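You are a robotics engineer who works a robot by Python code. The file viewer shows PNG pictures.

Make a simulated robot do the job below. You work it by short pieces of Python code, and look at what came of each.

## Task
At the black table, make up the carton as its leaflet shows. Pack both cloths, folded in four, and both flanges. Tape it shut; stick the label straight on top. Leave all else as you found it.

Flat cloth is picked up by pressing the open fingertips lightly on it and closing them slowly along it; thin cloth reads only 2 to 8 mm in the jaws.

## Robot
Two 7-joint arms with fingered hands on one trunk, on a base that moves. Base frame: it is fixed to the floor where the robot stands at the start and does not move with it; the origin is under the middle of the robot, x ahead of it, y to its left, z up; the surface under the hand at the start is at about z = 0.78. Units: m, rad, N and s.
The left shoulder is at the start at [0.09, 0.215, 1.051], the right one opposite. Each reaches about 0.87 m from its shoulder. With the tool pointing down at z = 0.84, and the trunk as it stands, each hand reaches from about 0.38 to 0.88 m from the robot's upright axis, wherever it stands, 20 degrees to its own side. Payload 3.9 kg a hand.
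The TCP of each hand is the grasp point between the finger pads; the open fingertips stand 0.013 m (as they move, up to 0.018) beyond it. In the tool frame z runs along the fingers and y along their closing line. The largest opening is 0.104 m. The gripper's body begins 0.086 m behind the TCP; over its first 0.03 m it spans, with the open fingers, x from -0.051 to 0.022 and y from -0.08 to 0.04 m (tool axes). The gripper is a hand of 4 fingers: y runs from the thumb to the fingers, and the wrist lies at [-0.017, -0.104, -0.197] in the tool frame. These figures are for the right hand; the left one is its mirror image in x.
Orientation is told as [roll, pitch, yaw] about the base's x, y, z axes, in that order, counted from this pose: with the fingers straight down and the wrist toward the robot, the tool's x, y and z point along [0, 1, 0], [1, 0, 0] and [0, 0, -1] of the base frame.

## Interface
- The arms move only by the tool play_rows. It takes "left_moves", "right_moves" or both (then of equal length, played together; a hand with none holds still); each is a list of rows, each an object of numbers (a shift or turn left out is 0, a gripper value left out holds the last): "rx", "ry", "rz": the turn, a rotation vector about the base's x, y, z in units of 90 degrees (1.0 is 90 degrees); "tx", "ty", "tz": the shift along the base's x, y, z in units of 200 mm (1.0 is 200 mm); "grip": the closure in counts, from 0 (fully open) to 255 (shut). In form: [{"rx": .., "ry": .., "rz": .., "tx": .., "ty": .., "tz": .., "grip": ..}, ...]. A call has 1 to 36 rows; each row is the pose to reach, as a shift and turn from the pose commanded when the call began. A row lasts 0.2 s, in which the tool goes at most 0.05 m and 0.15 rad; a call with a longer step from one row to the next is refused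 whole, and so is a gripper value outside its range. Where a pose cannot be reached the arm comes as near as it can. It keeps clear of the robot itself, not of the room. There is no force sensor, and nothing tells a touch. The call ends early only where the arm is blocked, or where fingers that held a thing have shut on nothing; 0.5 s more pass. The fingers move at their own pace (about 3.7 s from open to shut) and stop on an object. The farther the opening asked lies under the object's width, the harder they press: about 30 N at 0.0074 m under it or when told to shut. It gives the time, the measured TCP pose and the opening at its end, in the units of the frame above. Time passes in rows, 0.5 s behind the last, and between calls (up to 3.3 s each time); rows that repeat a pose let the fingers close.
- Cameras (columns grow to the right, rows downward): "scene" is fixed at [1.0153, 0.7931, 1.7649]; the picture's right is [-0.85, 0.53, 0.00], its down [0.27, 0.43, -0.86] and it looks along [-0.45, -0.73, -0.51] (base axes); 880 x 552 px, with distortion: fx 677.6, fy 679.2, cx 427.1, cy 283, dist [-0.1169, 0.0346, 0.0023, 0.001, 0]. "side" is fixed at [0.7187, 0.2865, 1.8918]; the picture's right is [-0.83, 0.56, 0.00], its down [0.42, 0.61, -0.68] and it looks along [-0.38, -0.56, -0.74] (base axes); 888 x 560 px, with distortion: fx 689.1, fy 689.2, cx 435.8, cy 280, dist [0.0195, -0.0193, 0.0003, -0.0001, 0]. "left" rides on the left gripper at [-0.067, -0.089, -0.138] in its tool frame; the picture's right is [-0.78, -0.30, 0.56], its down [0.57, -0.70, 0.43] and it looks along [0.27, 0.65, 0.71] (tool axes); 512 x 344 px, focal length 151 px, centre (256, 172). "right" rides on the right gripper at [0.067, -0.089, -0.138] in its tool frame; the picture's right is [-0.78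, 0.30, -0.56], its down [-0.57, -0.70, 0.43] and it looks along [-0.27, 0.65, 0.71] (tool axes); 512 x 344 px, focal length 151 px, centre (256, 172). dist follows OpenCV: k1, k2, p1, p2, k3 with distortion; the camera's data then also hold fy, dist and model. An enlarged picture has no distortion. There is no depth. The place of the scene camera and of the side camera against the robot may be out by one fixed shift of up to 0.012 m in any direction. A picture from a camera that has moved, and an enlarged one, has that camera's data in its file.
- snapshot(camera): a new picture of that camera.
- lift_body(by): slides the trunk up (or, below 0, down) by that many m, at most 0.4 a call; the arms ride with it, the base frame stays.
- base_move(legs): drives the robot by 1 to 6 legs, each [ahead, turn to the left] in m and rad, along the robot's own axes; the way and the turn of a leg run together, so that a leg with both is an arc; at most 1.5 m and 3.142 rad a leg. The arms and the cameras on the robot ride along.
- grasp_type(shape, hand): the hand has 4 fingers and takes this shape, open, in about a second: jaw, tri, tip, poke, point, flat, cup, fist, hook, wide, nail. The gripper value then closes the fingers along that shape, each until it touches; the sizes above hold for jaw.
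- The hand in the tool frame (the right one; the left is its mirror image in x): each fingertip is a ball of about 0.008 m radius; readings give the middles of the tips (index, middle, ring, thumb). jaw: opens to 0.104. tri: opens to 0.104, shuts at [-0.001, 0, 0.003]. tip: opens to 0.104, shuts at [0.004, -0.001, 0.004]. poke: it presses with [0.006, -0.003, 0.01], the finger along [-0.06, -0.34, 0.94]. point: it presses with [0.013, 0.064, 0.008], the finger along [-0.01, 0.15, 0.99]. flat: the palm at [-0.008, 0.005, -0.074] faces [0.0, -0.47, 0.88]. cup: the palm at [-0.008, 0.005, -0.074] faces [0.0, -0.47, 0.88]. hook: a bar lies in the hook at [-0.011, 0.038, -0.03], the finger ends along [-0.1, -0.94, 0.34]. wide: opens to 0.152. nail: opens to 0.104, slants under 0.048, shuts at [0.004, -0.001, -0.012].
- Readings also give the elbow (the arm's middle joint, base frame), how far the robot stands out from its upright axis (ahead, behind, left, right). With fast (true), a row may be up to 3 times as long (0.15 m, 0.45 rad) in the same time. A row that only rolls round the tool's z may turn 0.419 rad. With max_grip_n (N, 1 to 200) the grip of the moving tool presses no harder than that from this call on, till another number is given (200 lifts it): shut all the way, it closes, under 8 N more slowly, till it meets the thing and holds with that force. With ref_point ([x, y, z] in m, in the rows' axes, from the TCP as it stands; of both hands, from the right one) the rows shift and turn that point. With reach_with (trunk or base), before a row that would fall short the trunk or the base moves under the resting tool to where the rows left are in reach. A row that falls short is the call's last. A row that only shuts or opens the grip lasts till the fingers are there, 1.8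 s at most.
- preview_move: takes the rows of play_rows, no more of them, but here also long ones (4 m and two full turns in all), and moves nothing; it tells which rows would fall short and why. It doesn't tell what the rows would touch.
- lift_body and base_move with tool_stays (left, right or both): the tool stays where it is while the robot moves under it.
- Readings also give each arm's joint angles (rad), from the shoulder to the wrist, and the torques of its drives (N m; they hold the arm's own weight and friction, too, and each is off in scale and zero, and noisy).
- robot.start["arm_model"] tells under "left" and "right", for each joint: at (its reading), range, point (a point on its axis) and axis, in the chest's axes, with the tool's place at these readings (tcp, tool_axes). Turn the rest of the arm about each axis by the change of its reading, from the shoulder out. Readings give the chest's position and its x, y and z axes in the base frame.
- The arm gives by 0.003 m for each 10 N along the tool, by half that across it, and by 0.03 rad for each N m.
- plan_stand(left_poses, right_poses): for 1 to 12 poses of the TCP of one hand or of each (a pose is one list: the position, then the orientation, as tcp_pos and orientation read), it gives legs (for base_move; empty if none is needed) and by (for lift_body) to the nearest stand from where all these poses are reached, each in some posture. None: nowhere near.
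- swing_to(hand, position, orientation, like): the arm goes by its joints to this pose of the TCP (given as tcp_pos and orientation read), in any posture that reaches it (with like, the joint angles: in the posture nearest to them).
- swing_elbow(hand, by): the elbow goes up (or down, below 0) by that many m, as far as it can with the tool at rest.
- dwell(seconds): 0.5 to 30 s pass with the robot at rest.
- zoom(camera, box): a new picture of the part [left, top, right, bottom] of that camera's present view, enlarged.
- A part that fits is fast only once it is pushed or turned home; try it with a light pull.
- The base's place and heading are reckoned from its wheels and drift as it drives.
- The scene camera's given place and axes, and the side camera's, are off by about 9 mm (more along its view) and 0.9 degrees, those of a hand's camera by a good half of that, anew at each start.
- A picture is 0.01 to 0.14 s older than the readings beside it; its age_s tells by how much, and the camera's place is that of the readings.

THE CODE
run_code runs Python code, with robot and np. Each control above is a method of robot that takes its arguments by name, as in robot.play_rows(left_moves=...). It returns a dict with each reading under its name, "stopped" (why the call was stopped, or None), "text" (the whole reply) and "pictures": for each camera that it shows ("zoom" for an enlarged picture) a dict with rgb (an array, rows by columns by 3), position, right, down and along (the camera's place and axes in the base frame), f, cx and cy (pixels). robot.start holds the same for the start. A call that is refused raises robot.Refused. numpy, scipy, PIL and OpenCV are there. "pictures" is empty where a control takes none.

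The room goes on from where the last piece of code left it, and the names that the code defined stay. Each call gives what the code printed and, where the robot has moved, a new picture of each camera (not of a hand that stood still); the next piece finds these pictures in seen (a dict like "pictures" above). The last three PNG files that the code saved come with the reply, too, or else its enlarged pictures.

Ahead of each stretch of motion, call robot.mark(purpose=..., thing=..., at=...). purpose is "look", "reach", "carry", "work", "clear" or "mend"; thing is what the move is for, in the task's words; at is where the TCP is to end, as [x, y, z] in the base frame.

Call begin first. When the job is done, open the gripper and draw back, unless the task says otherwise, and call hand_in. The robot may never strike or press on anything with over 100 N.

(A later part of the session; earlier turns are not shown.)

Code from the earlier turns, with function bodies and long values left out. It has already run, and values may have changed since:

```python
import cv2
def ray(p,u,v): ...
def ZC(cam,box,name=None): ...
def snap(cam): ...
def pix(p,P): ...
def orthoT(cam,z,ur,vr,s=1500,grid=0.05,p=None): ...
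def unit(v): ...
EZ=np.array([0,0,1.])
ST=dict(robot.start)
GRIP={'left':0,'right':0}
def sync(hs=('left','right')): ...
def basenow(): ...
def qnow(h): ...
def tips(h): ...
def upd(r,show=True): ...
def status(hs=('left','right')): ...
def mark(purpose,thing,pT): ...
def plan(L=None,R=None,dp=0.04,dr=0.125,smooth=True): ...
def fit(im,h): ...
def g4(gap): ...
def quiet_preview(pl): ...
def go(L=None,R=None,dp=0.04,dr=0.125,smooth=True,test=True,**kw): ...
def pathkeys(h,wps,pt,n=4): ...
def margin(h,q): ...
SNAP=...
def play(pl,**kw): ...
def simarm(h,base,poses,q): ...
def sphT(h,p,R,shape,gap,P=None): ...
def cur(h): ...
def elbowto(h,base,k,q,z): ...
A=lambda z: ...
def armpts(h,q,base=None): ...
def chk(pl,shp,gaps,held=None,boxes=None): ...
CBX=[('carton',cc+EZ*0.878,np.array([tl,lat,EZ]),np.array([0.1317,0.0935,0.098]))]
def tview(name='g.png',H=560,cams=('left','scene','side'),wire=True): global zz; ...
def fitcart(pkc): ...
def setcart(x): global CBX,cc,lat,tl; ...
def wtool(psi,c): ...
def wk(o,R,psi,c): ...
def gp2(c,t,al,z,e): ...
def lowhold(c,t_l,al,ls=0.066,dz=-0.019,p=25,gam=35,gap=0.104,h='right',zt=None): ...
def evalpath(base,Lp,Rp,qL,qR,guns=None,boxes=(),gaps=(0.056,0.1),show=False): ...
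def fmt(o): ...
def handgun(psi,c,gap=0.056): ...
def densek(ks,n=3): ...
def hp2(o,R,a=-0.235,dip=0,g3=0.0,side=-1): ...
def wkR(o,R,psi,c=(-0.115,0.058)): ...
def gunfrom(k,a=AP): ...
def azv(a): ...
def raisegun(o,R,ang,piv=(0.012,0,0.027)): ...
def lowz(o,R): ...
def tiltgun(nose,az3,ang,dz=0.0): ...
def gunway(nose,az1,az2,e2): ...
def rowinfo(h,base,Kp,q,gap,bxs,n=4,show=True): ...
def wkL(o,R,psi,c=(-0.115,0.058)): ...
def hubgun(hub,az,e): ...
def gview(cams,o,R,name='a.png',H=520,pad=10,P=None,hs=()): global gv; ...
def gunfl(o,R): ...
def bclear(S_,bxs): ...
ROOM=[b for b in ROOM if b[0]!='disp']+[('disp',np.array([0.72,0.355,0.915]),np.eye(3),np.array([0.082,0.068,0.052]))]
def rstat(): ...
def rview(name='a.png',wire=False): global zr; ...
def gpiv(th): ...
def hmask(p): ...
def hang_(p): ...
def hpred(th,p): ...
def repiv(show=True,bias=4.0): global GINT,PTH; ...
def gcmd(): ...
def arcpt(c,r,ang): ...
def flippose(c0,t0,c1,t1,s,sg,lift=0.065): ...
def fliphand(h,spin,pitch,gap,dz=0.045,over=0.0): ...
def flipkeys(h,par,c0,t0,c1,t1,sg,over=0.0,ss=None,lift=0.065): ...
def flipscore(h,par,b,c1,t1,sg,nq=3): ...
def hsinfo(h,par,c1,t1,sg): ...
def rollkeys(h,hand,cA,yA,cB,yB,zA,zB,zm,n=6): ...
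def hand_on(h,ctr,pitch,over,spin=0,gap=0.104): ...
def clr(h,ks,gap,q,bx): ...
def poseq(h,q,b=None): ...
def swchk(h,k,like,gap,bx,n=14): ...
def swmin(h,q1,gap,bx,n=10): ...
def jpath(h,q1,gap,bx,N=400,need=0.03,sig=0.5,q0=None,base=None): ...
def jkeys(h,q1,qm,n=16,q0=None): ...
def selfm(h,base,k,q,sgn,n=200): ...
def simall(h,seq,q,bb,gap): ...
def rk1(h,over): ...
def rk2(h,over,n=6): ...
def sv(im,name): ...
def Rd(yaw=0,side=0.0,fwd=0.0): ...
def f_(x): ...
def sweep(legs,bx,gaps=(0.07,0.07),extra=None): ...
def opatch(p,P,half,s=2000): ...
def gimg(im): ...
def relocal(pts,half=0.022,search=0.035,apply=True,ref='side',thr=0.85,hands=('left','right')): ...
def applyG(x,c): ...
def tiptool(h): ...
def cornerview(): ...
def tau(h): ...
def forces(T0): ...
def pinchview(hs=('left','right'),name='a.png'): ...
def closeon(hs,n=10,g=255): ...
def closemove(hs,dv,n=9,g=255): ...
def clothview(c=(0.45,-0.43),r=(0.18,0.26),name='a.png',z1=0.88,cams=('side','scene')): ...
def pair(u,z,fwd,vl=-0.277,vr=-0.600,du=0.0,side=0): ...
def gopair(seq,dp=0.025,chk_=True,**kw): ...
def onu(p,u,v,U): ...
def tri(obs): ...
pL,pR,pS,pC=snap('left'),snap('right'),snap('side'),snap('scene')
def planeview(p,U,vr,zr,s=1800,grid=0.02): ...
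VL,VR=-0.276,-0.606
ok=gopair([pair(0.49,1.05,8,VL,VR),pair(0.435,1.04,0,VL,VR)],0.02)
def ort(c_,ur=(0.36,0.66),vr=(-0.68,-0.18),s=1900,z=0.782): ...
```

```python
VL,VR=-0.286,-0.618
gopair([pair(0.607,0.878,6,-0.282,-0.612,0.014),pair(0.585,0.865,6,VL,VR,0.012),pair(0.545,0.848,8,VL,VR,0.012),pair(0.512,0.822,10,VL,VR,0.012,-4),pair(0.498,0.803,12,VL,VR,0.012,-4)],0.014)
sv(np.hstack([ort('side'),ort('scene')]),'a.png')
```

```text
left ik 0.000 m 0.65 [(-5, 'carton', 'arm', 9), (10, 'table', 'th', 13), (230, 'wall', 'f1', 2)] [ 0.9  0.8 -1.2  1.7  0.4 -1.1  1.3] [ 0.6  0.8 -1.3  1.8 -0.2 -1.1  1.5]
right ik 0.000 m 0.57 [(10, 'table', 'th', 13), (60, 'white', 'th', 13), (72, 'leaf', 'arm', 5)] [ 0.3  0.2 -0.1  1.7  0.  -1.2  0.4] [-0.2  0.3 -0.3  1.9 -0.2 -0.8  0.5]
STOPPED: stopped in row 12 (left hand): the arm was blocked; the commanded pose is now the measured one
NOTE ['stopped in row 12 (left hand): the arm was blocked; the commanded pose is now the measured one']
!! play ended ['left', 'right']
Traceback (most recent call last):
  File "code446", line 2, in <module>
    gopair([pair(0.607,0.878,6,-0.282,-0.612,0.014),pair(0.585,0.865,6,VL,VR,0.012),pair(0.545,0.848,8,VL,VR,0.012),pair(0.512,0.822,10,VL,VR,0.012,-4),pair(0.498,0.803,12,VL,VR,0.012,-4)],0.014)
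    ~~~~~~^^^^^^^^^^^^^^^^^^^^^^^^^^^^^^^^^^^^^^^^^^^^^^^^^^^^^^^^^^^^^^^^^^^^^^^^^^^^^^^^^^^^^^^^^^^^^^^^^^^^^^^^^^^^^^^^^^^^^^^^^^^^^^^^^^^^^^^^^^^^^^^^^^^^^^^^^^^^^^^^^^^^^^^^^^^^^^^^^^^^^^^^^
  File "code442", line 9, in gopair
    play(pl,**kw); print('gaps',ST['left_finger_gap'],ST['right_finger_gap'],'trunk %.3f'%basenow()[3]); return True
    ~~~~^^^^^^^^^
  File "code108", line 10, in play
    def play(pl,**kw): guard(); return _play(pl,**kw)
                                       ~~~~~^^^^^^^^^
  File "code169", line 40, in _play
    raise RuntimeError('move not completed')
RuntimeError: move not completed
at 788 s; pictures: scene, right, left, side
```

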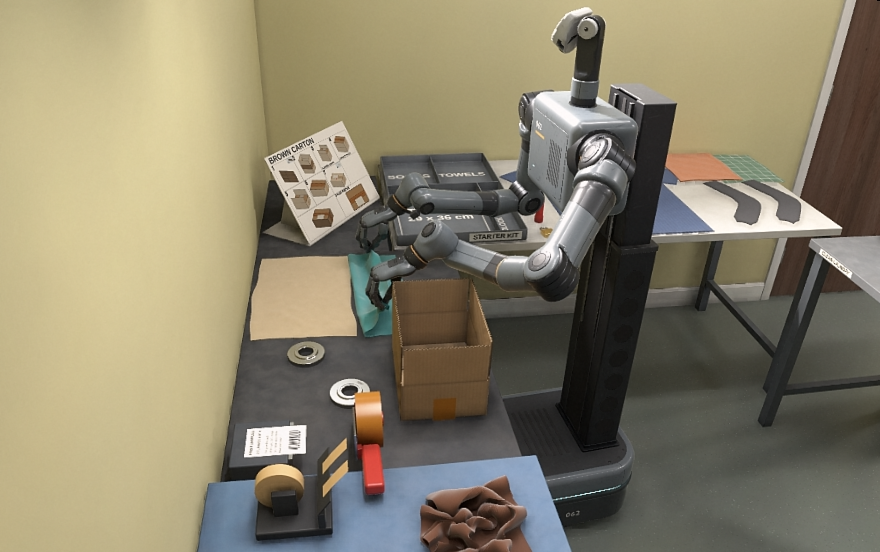

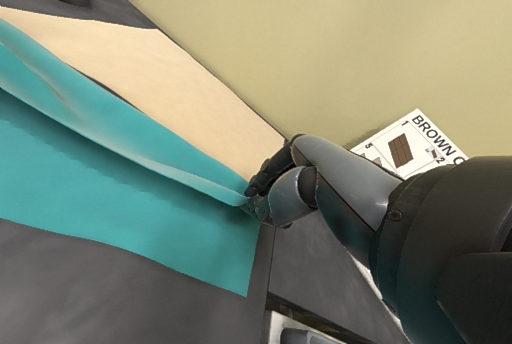

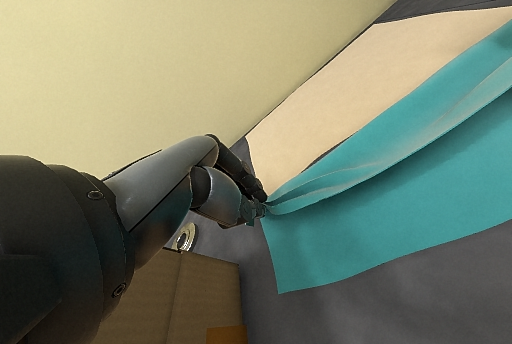

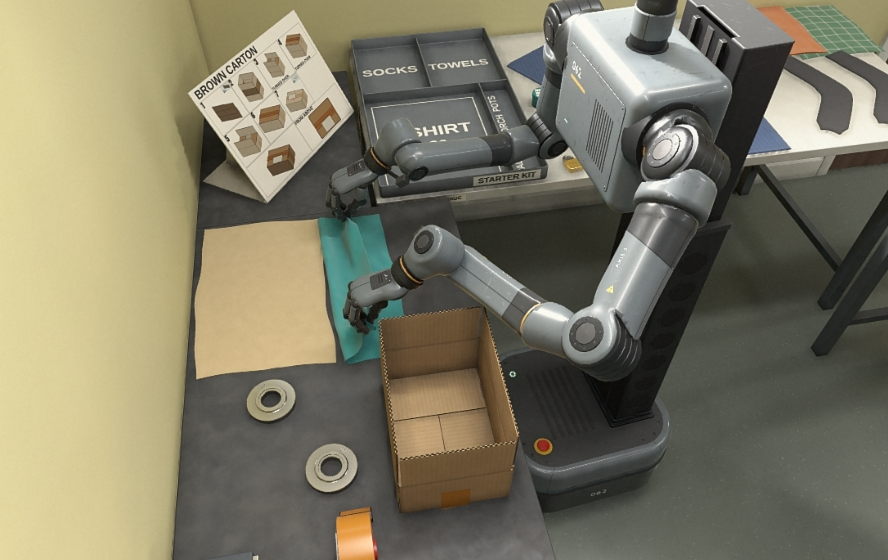

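```python
GRIP['left']=GRIP['right']=255; status()
pS=snap('side'); x=fitcart([(pS,381,321,(-1,1)),(pS,486,308,(-1,-1)),(pS,518,441,(1,-1)),(pS,397,459,(1,1))]); setcart(x)
def gate(pl,gaps,bx,need,skip=('table',)):
    ok=True
    for h in pl:
        rs=simarm(h,basenow(),[k[:2] for k in pl[h]],qnow(h))
        c=sorted(bclear(sphT(h,*k[:2],'jaw',gaps[h] if isinstance(gaps,dict) else gaps,r[3]),[b_ for b_ in bx if b_[0] not in skip])+(i,) for i,(k,r) in enumerate(zip(pl[h],rs)))[0]
        e=max(r[1] for r in rs); print(h,'n',len(rs),'ik %.3f m %.2f'%(e,min(margin(h,r[0]) for r in rs)),c,np.round(rs[-1][0],1))
        if c[0]<need or e>0.003: ok=False
    if ok:
        t=quiet_preview(pl)
        if not t.startswith('every'): print(t[:300]); ok=False
    if not ok: print('NOT PLAYED')
    return ok
def gopair(seq,dp=0.025,need=15,**kw):
    L=pathkeys('left',[s[0] for s in seq],np.zeros(3)); Rk=pathkeys('right',[s[1] for s in seq],np.zeros(3)); pl=plan(L,Rk,dp)
    if not gate(pl,0.005,ROOM+CBX,need): return False
    play(pl,**kw); print('gaps',ST['left_finger_gap'],ST['right_finger_gap'],'trunk %.3f'%basenow()[3]); return True
e0=armpts('left',qnow('left'))[3]; print(np.round(e0,3))
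for dz in (0.08,0.14):
    q,z=elbowto('left',basenow(),cur('left'),qnow('left'),e0[2]+dz)
    for yaw,side in ((0,-4),(15,-8),(15,-14)):
        clr('left',densek([cur('left'),(np.array([0.498,VL,0.803]),Rd(yaw,side,10))],4),0.005,q,CBX)
```

```text
t 787.5 base [-0.025 -0.404  0.08   1.239]
left tcp [ 0.532  -0.2939  0.8585] err [0. 0. 0.] mm [0. 0. 0.] gap 0.0 q [ 0.71  0.8  -1.31  1.88  0.05 -1.14  1.47] tau [13.23, 1.96, 7.01, 7.57, -1.67, 0.31, -0.16]
right tcp [ 0.5376 -0.6178  0.835 ] err [0. 0. 0.] mm [0. 0. 0.] gap 0.0021 q [-0.11  0.2  -0.18  1.92 -0.07 -1.02  0.34] tau [8.53, 1.61, 2.43, 7.63, -0.95, 0.91, 0.09]
[ 0.4248 -0.0544  1.5301] 87.66804256441986 [-3.5  2.6  2.8  3.3  4.3 -2.3 -3.5 -3.6]
[0.207 0.004 1.089]
left ik 0.000 m 0.60 [(-3, 'carton', 'arm', 3)] [ 1.   0.9 -1.7  1.9  0.1 -1.1  1.8] [ 0.9  0.8 -1.6  1.9 -0.  -1.1  1.8]
left ik 0.000 m 0.57 [(5, 'carton', 'arm', 4)] [ 1.   0.9 -1.7  1.9  0.1 -1.1  1.8] [ 0.9  0.7 -1.6  1.8  0.1 -1.4  1.9]
left ik 0.000 m 0.48 [(8, 'carton', 'arm', 4)] [ 1.   0.9 -1.7  1.9  0.1 -1.1  1.8] [ 0.9  0.6 -1.6  1.7  0.1 -1.5  1.8]
left ik 0.000 m 0.59 [(-4, 'carton', 'arm', 4)] [ 1.3  0.9 -1.9  1.9  0.2 -1.   2. ] [ 1.   0.8 -1.8  1.9  0.  -1.1  1.9]
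left ik 0.000 m 0.59 [(12, 'carton', 'arm', 4)] [ 1.3  0.9 -1.9  1.9  0.2 -1.   2. ] [ 1.1  0.7 -1.8  1.8  0.2 -1.4  2. ]
left ik 0.000 m 0.51 [(22, 'carton', 'arm', 4)] [ 1.3  0.9 -1.9  1.9  0.2 -1.   2. ] [ 1.1  0.6 -1.8  1.8  0.3 -1.5  2. ]
at 792 s; pictures: none, as the robot has not moved
```

```python
mark('mend','fold the teal cloth',np.array([0.498,VL,0.803]))
upd(robot.swing_elbow(hand='left',by=0.13)); sync(['left']); print(np.round(qnow('left'),2))
RLe=Rd(16,-20,4)
gopair([((np.array([0.522,VL-0.004,0.845]),Rd(10,-14,4)),(np.array([0.527,VR,0.823]),Rd(0,0,10))),((np.array([0.498,VL,0.803]),RLe),(np.array([0.510,VR,0.803]),Rd(0,0,12)))],0.012)
sv(np.hstack([ort('side'),ort('scene')]),'a.png')
```

```text
[ 1.31  0.86 -1.96  1.91  0.18 -1.02  2.01]
left n 8 ik 0.000 m 0.48 (38, 'carton', 'arm', 0) [ 1.1  0.6 -1.8  1.7  0.5 -1.5  1.8]
right n 8 ik 0.000 m 0.58 (60, 'white', 'th', 7) [-0.2  0.2 -0.3  1.9 -0.2 -0.8  0.5]
gaps 0.0 0.0021 trunk 1.240
at 799 s; pictures: scene, right, left, side, a.png
```

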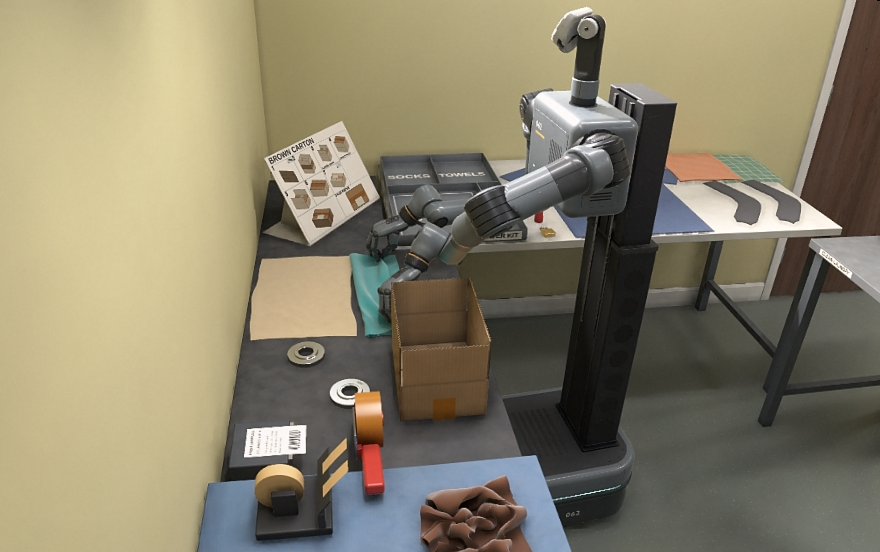

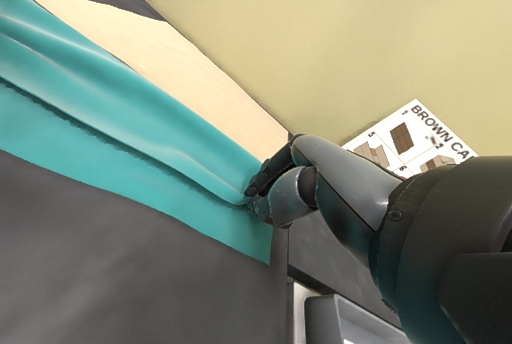

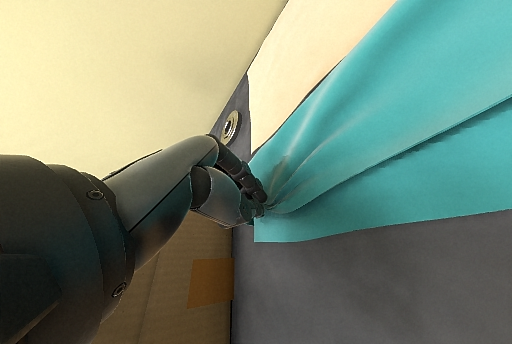

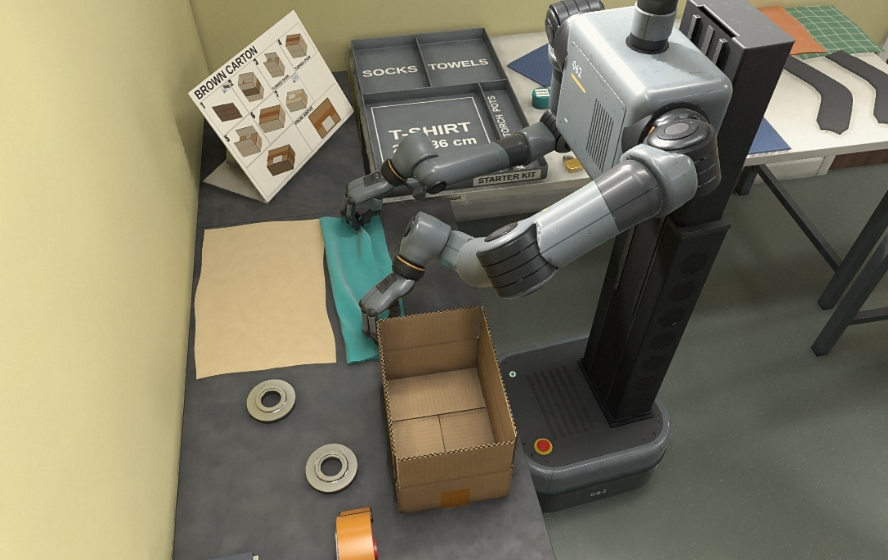

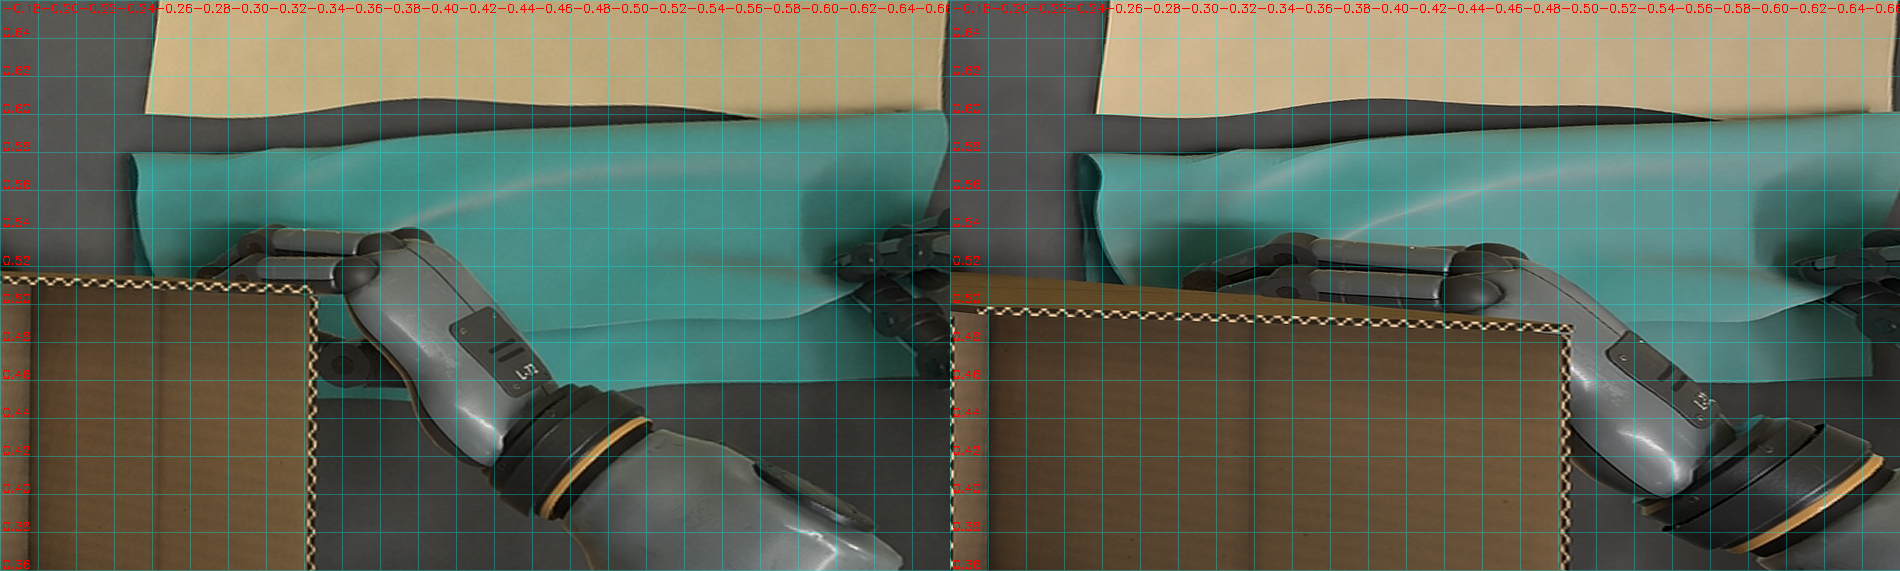

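```python
kL,kR=cur('left'),cur('right')
gopair([((kL[0]+[-0.023,0.002,0],kL[1]),(kR[0]+[-0.023,-0.002,0],kR[1]))],0.01)
kL,kR=cur('left'),cur('right'); mark('clear','teal cloth',kR[0])
def rel(k,y=0.012,g=0.03,up=0.04):
    yv=unit(k[1][:,1]*[1,1,0]); return [(k[0]-yv*y*w+EZ*0.001*w,k[1],255+(g4(g)-255)*w) for w in (0.2,0.4,0.6,0.8,1,1)]+[(k[0]-yv*y+EZ*up*w,k[1],g4(g)) for w in (0.2,0.5,1)]
play({'left':rel(kL),'right':rel(kR)}); print(ST['left_finger_gap'],ST['right_finger_gap'])
sv(np.hstack([ort('side'),ort('scene')]),'a.png')
```

```text
left n 3 ik 0.000 m 0.48 (50, 'carton', 'arm', 2) [ 1.2  0.6 -1.9  1.8  0.5 -1.5  2. ]
right n 3 ik 0.000 m 0.53 (54, 'white', 'f2', 2) [-0.3  0.3 -0.3  2.  -0.2 -0.8  0.5]
gaps 0.0 0.0021 trunk 1.240
0.0297 0.0294
at 807 s; pictures: scene, right, left, side, a.png
```

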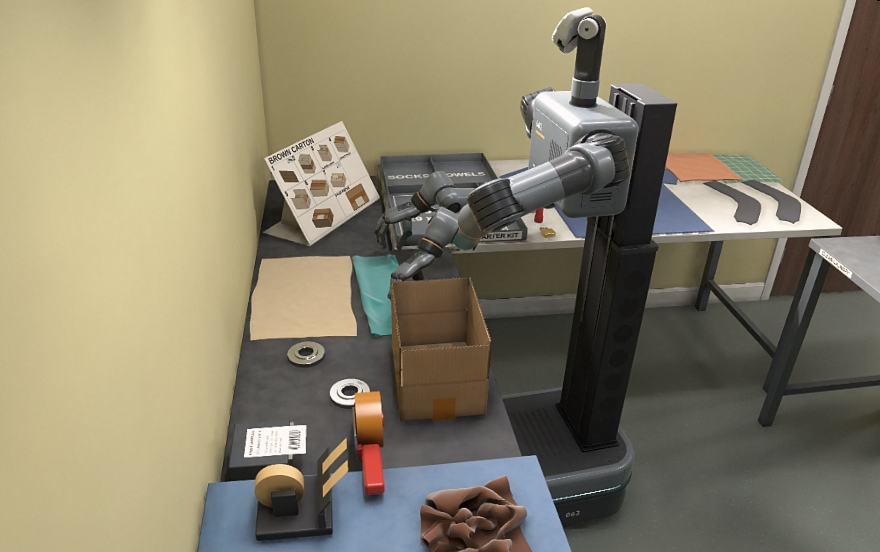

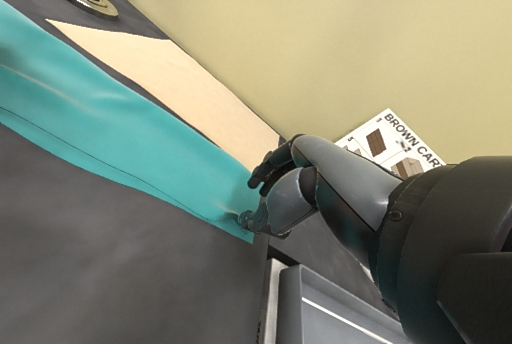

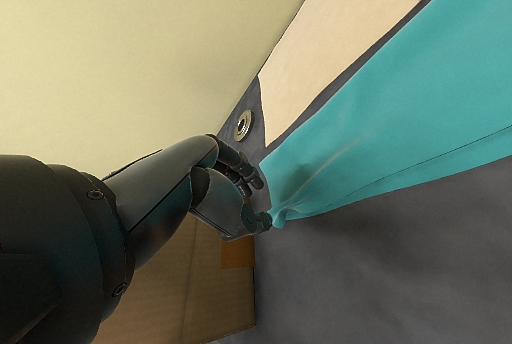

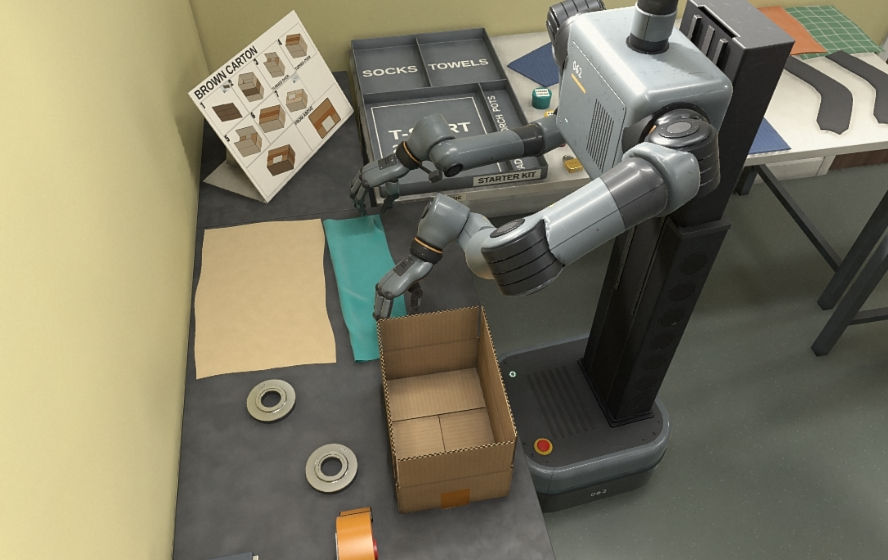

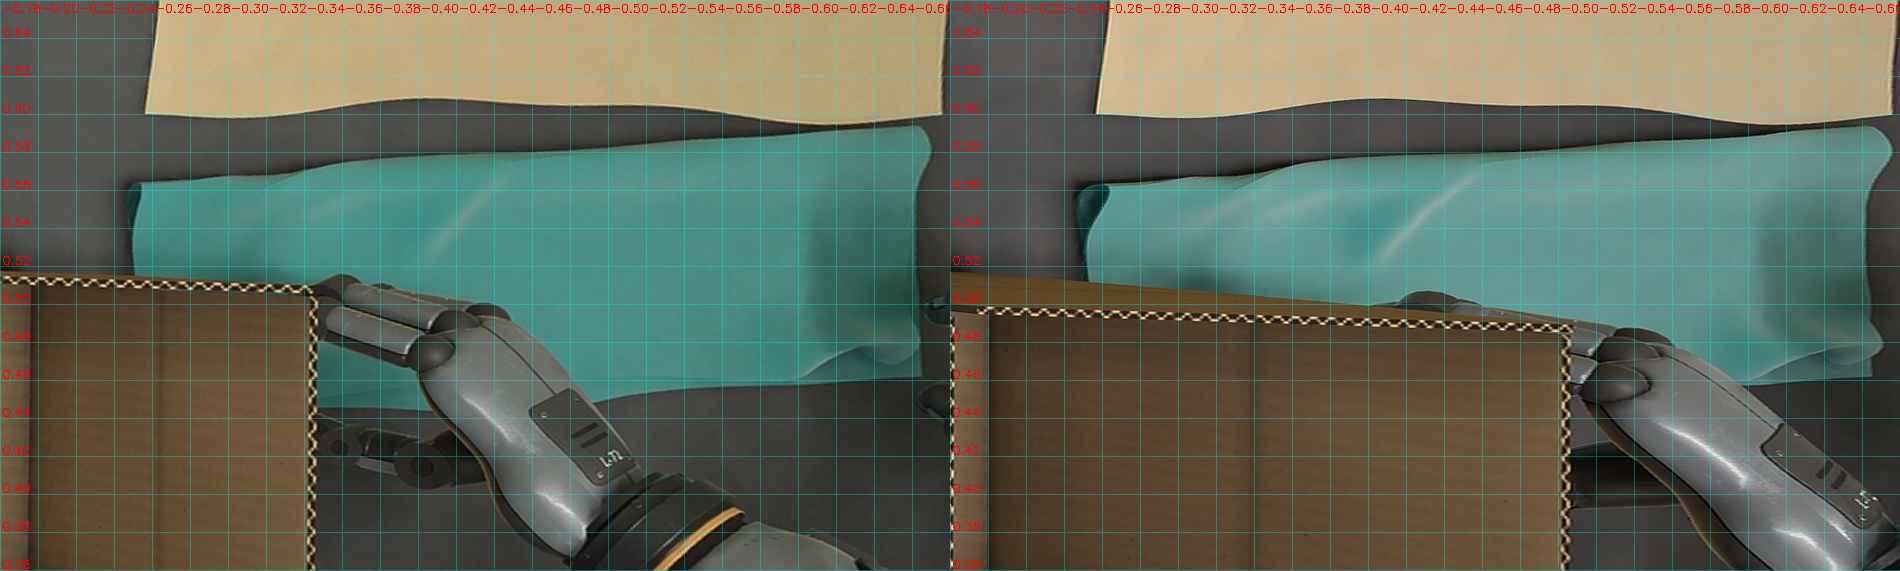

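```python
RR=Rd(80,0,2.5); y_=azv(80); gS=0.046
PR_=np.array([0.518,-0.669,0.7915])+y_*(gS/2+0.0085)
k=cur('right')
Rk=pathkeys('right',[(np.array([0.50,-0.62,0.86]),Rd(40,0,5),g4(gS)),(PR_+EZ*0.035,RR,g4(gS))],np.zeros(3))
k=cur('left')
L=pathkeys('left',[(np.array([0.46,-0.30,0.95]),Rd(5,-12,8)),(np.array([0.47,-0.22,1.06]),Rd(-15,0,12),g4(gS))],np.zeros(3))
pl=plan(L,Rk)
if gate(pl,0.045,ROOM+CBX,0):
    mark('reach','teal cloth (second fold)',PR_); play(pl)
    sv(np.hstack([ort('left',(0.40,0.62),(-0.46,-0.2),3000),ort('right',(0.40,0.62),(-0.70,-0.44),3000)]),'a.png')
print(bclear(sphT('right',PR_,RR,'jaw',gS,armpts('right',qnow('right'))),[b_ for b_ in ROOM if b_[0]!='table']))
```

```text
left n 13 ik 0.000 m 0.05 (56, 'carton', 'f2', 0) [ 2.1  1.5 -2.5  2.5  0.3 -0.6  1.7]
right n 13 ik 0.000 m 0.35 (-25, 'leaf', 'arm', 12) [ 0.3  0.9 -0.4  1.6  1.5 -1.2 -1.1]
NOT PLAYED
(-42, 'leaf', 'base')
at 807 s; pictures: none, as the robot has not moved
```

```python
pS,pC=snap('side'),snap('scene')
LC_=np.array([tri([(pS,*a),(pC,*b)]) for a,b in [((189,94),(264,158)),((295,11),(343,121)),((357,115),(378,197)),((267,203),(310,246))]]); print(np.round(LC_,3))
e1=unit(LC_[2]-LC_[3]+LC_[1]-LC_[0]); e2=LC_[0]-LC_[3]+LC_[1]-LC_[2]; e2=unit(e2-e1*(e2@e1)); n_=np.cross(e1,e2); c_=LC_.mean(0)
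LEAF=('leaf',c_,np.array([e1,e2,n_]),np.array([np.abs((LC_-c_)@e1).max()+0.005,np.abs((LC_-c_)@e2).max()+0.005,0.012]))
ROOM[4]=LEAF; print(LEAF[3])
if 'ROOM' in SNAP: print('in snap')
print(bclear(sphT('right',PR_,RR,'jaw',gS,simarm('right',basenow(),[k_[:2] for k_ in pl['right']],qnow('right'))[-1][3]),[b_ for b_ in ROOM if b_[0]!='table']))
L=pathkeys('left',[(np.array([0.48,-0.30,0.93]),Rd(5,-12,8)),(np.array([0.54,-0.24,1.03]),Rd(-15,0,15),g4(gS))],np.zeros(3))
pl=plan(L,Rk)
if gate(pl,0.045,ROOM+CBX,15):
    mark('reach','teal cloth (second fold)',PR_); play(pl)
    sv(np.hstack([ort('left',(0.40,0.62),(-0.46,-0.2),3000),ort('right',(0.40,0.62),(-0.70,-0.44),3000)]),'a.png')
```

```text
[[ 0.839 -0.831  1.048]
 [ 0.592 -1.16   1.049]
 [ 0.477 -1.033  0.811]
 [ 0.72  -0.753  0.782]]
[0.2188 0.1553 0.012 ]
(52, 'white', 'th')
left n 13 ik 0.000 m 0.24 (54, 'carton', 'th', 12) [ 1.3  1.4 -1.6  2.2  0.4 -0.7  1.4]
right n 13 ik 0.000 m 0.35 (52, 'white', 'th', 8) [ 0.3  0.9 -0.4  1.6  1.5 -1.2 -1.1]
at 810 s; pictures: scene, right, left, side, a.png
```

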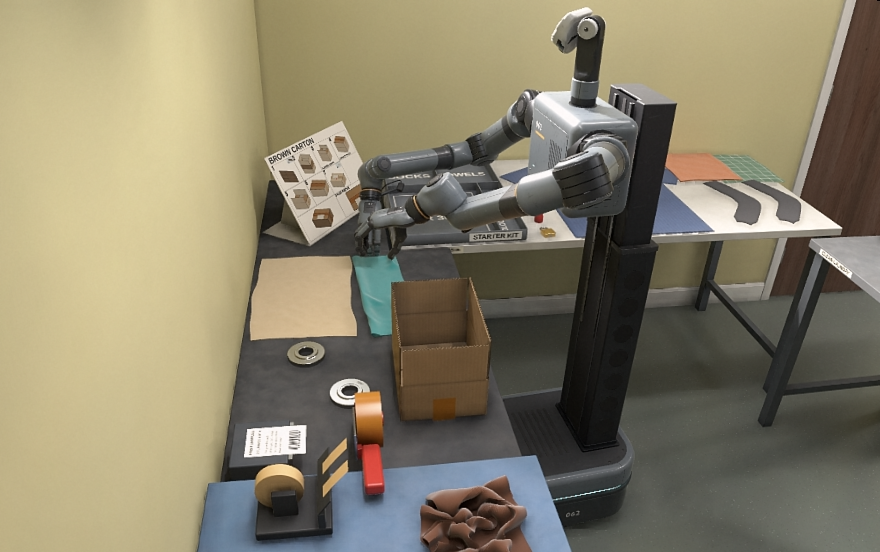

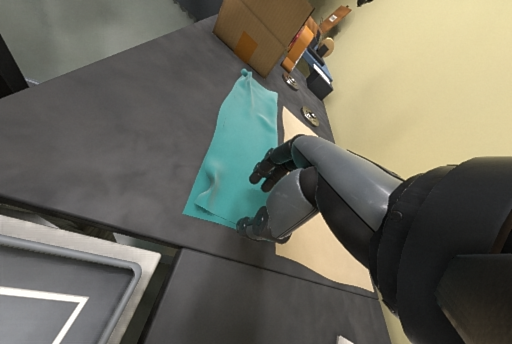

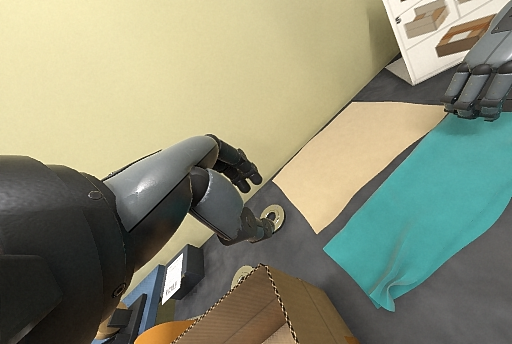

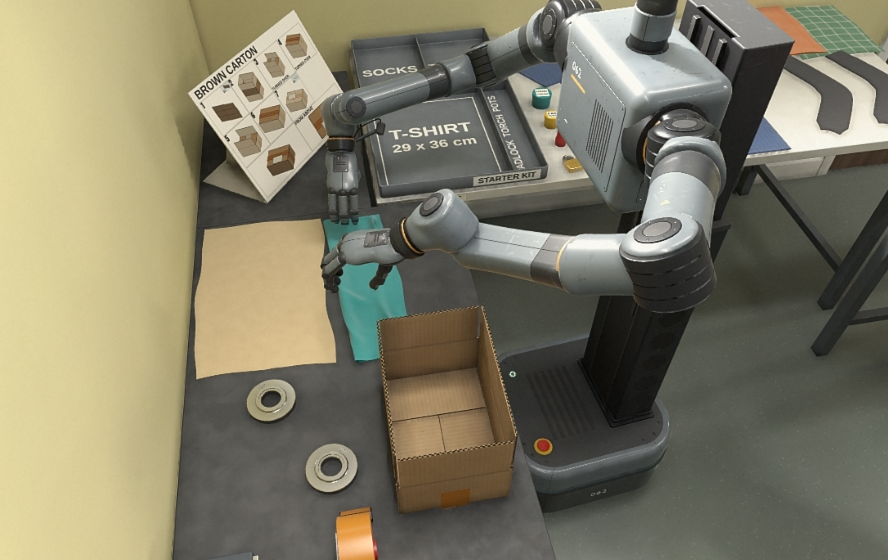

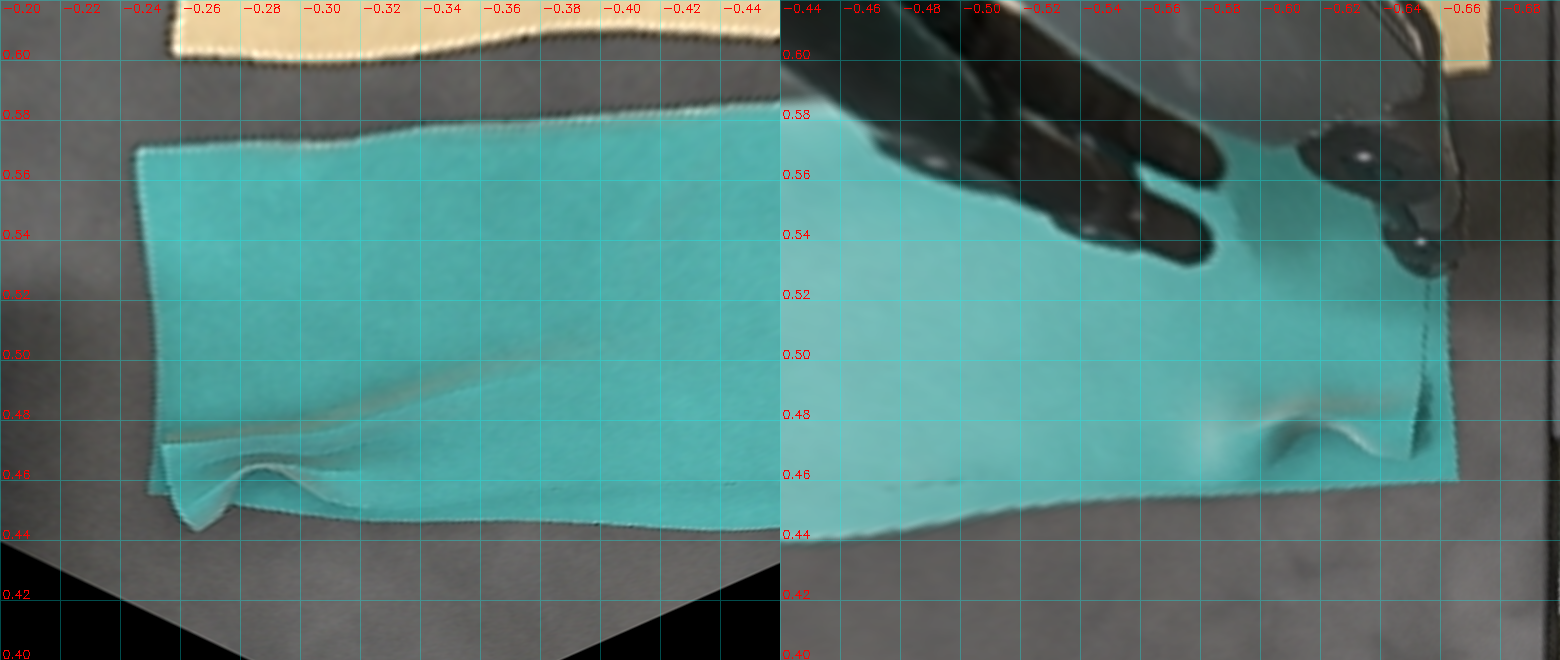

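```python
RR=Rd(84,0,5); y_=azv(84); PR_=np.array([0.518,-0.668,0.7905])+y_*(gS/2+0.0085)
T0={'right':tau('right')}
go(None,[(PR_+EZ*0.012,RR),(PR_,RR)],0.012); forces(T0); print(np.round(tips('right'),4))
mark('work','pinch the teal cloth',PR_)
closemove(['right'],{'right':y_*0.004},n=12); forces(T0); print(np.round(tips('right'),4)); pinchview(('right',))
```

```text
right F [  0.2   2.4 -10. ] err [ 0.7 -0.   5.1] z 0.7956 gap 0.0455
[[ 0.5146 -0.6055  0.7938]
 [ 0.5361 -0.6073  0.794 ]
 [ 0.5563 -0.6098  0.7978]
 [ 0.5186 -0.6674  0.7899]]
right F [-0.3  1.5 -6. ] err [0.9 0.2 1.7] z 0.7922 gap 0.0091
[[ 0.5161 -0.6189  0.7899]
 [ 0.5349 -0.6206  0.7904]
 [ 0.5537 -0.6272  0.7936]
 [ 0.5217 -0.6363  0.7911]]
at 815 s; pictures: scene, right, side, a.png
```

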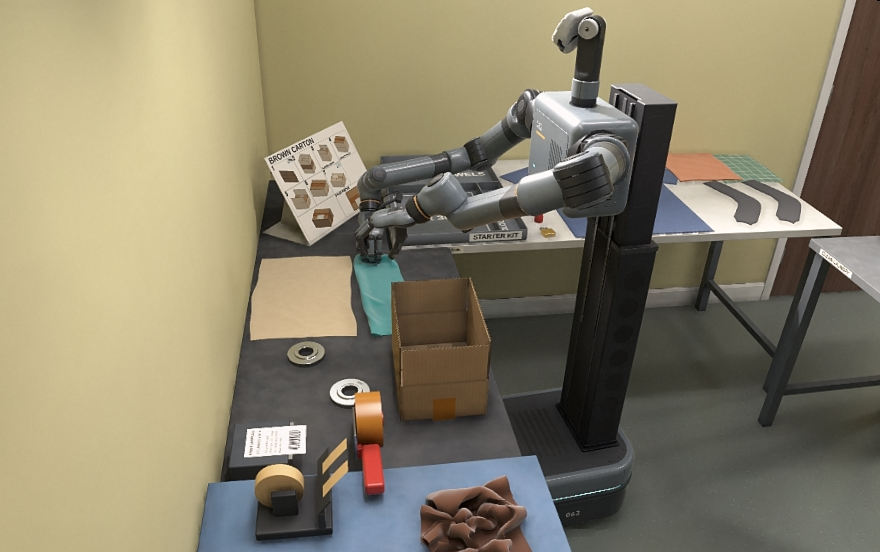

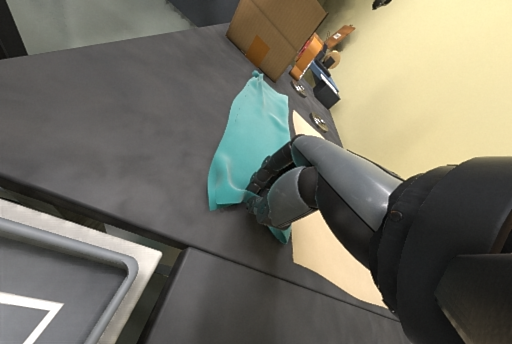

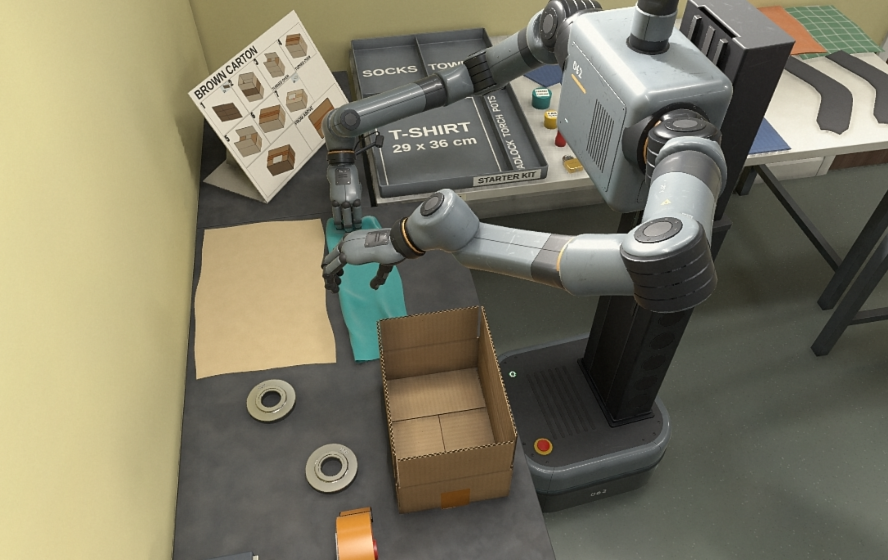

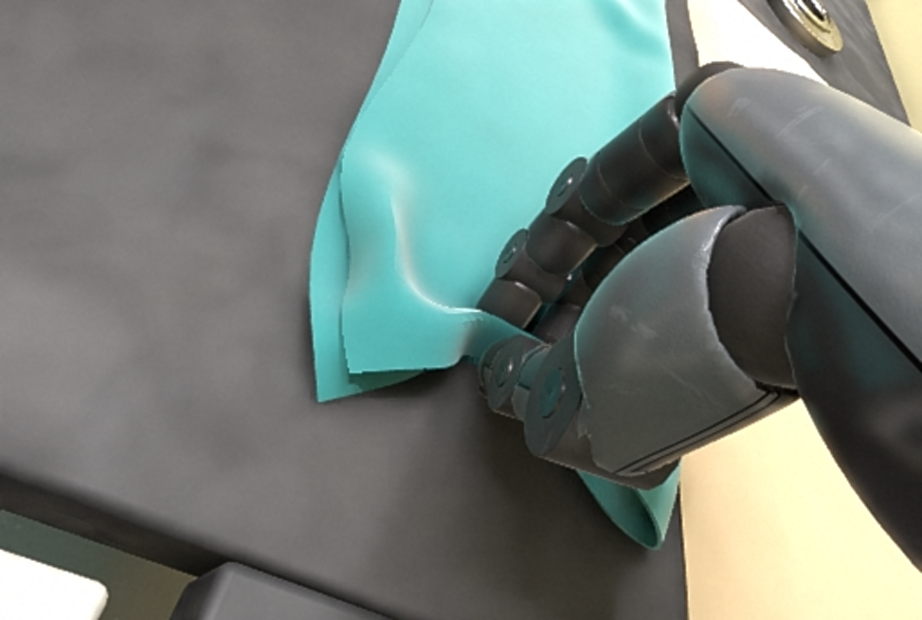

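```python
def fp(u,v,z,fwd,yaw=86): return (np.array([u,v,z]),Rd(yaw,0,fwd))
Rk=pathkeys('right',[fp(0.521,-0.62,0.825,5),fp(0.521,-0.575,0.88,2),fp(0.519,-0.50,0.918,-3),fp(0.517,-0.42,0.918,-8)],np.zeros(3))
L=pathkeys('left',[(np.array([0.53,-0.17,1.05]),Rd(-25,0,15)),(np.array([0.52,-0.10,1.06]),Rd(-35,0,15))],np.zeros(3))
pl=plan(L,Rk,0.022); chk(pl,{'left':'jaw','right':'jaw'},{'left':0.046,'right':0.005})
if gate(pl,0.02,ROOM+CBX,15):
    mark('work','fold the teal cloth',Rk[-1][0]); play(pl); print(ST['right_finger_gap']); clothview((0.52,-0.43),(0.12,0.22),z1=0.93)
```

```text
left n 8 ik 0.0000 m 0.27 [ 1.7  1.8 -1.9  2.2  1.8 -0.3 -0.1] box [(235, 0, 'table'), (242, 1, 'table'), (247, 2, 'table'), (252, 3, 'table')]
right n 8 ik 0.0000 m 0.71 [ 0.4  0.9 -0.4  1.8  1.5 -1.3 -0.9] box [(2, 0, 'table'), (11, 1, 'table'), (22, 2, 'table'), (34, 3, 'table')]
arms [383, 396, 406, 415, 419, 418, 417, 416]
left n 8 ik 0.000 m 0.27 (51, 'carton', 'th', 1) [ 1.7  1.8 -1.9  2.2  1.8 -0.3 -0.1]
right n 8 ik 0.000 m 0.71 (54, 'white', 'th', 0) [ 0.4  0.9 -0.4  1.8  1.5 -1.3 -0.9]
0.0066
at 820 s; pictures: scene, right, left, side, a.png
```

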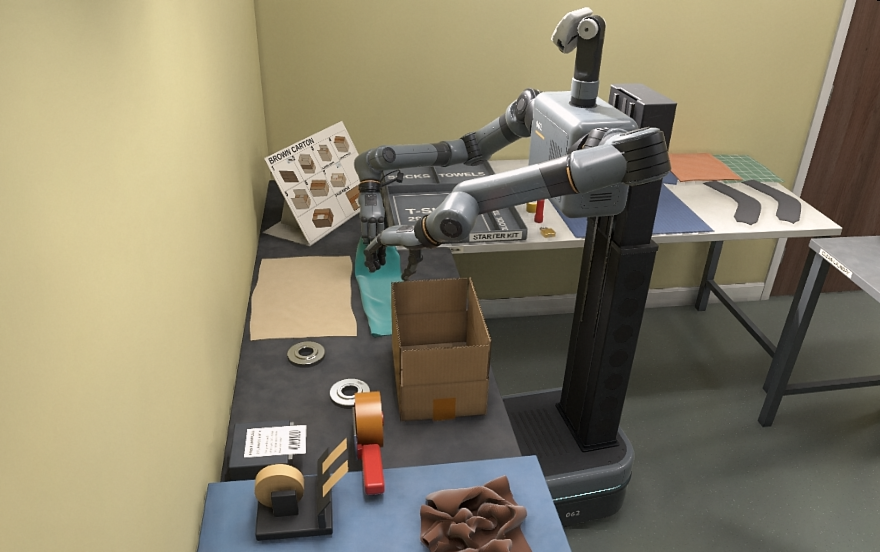

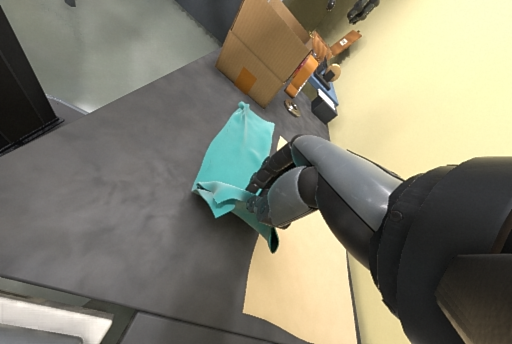

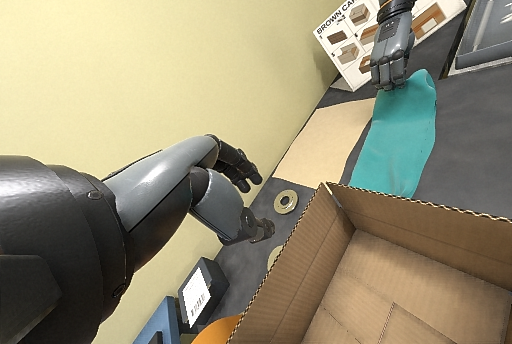

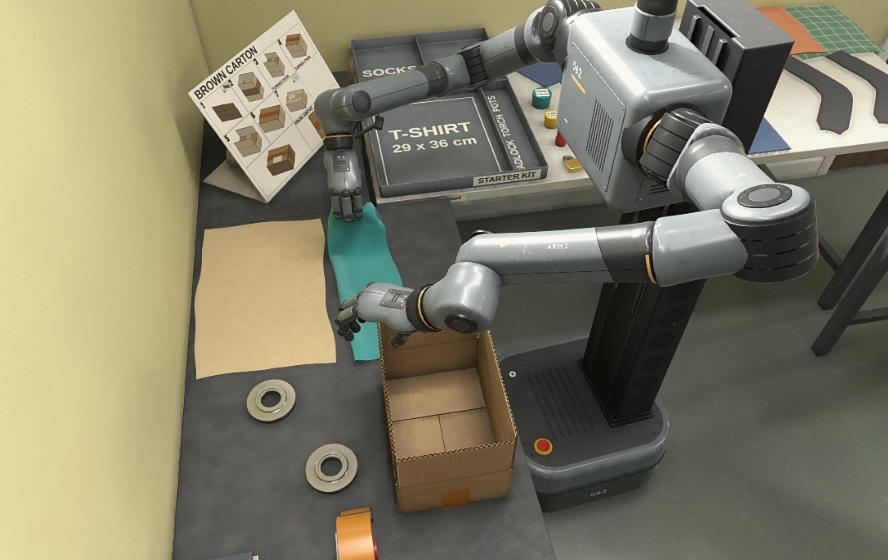

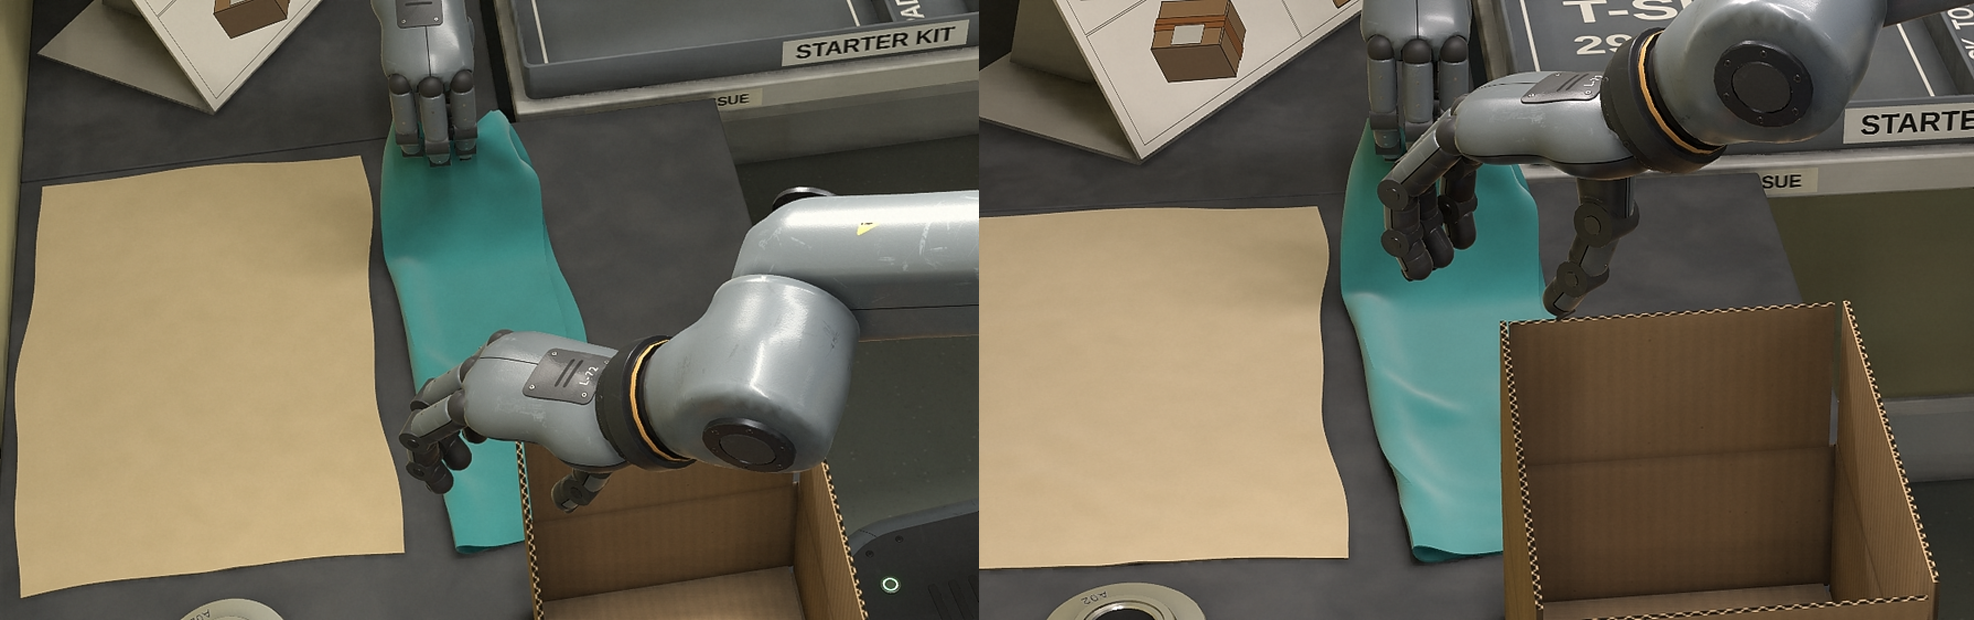

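```python
_plan0=plan
def plan(L=None,R=None,dp=0.04,dr=0.125,smooth=True):
    if L is not None and R is not None and len(L)!=len(R): raise ValueError('unequal key counts %d %d'%(len(L),len(R)))
    return _plan0(L,R,dp,dr,smooth)
Rk=pathkeys('right',[fp(0.519,-0.50,0.922,-3),fp(0.516,-0.42,0.922,-8),fp(0.513,-0.345,0.885,-14,88),fp(0.511,-0.30,0.83,-16,88)],np.zeros(3))
pl=plan(None,Rk,0.022); chk(pl,{'left':'jaw','right':'jaw'},{'left':0.046,'right':0.005})
if gate(pl,0.005,ROOM+CBX,15):
    mark('work','fold the teal cloth',Rk[-1][0]); play(pl); print(ST['right_finger_gap'])
    sv(np.hstack([fit(A(ZC('right',[130,90,370,290])),700),ort('right',(0.40,0.62),(-0.52,-0.2),3182)[:700]]),'a.png')
```

```text
right n 16 ik 0.0000 m 0.65 [ 0.9  0.3 -1.1  1.4  1.1 -1.2 -0.4] box [(35, 15, 'table'), (45, 14, 'table'), (63, 13, 'table'), (79, 12, 'table')]
arms [405, 385, 363, 341, 320, 299, 278, 258, 236, 215, 198, 183, 173, 167, 163, 161]
right n 16 ik 0.000 m 0.65 (49, 'carton', 'f1', 15) [ 0.9  0.3 -1.1  1.4  1.1 -1.2 -0.4]
0.0066
at 829 s; pictures: scene, right, side, a.png
```

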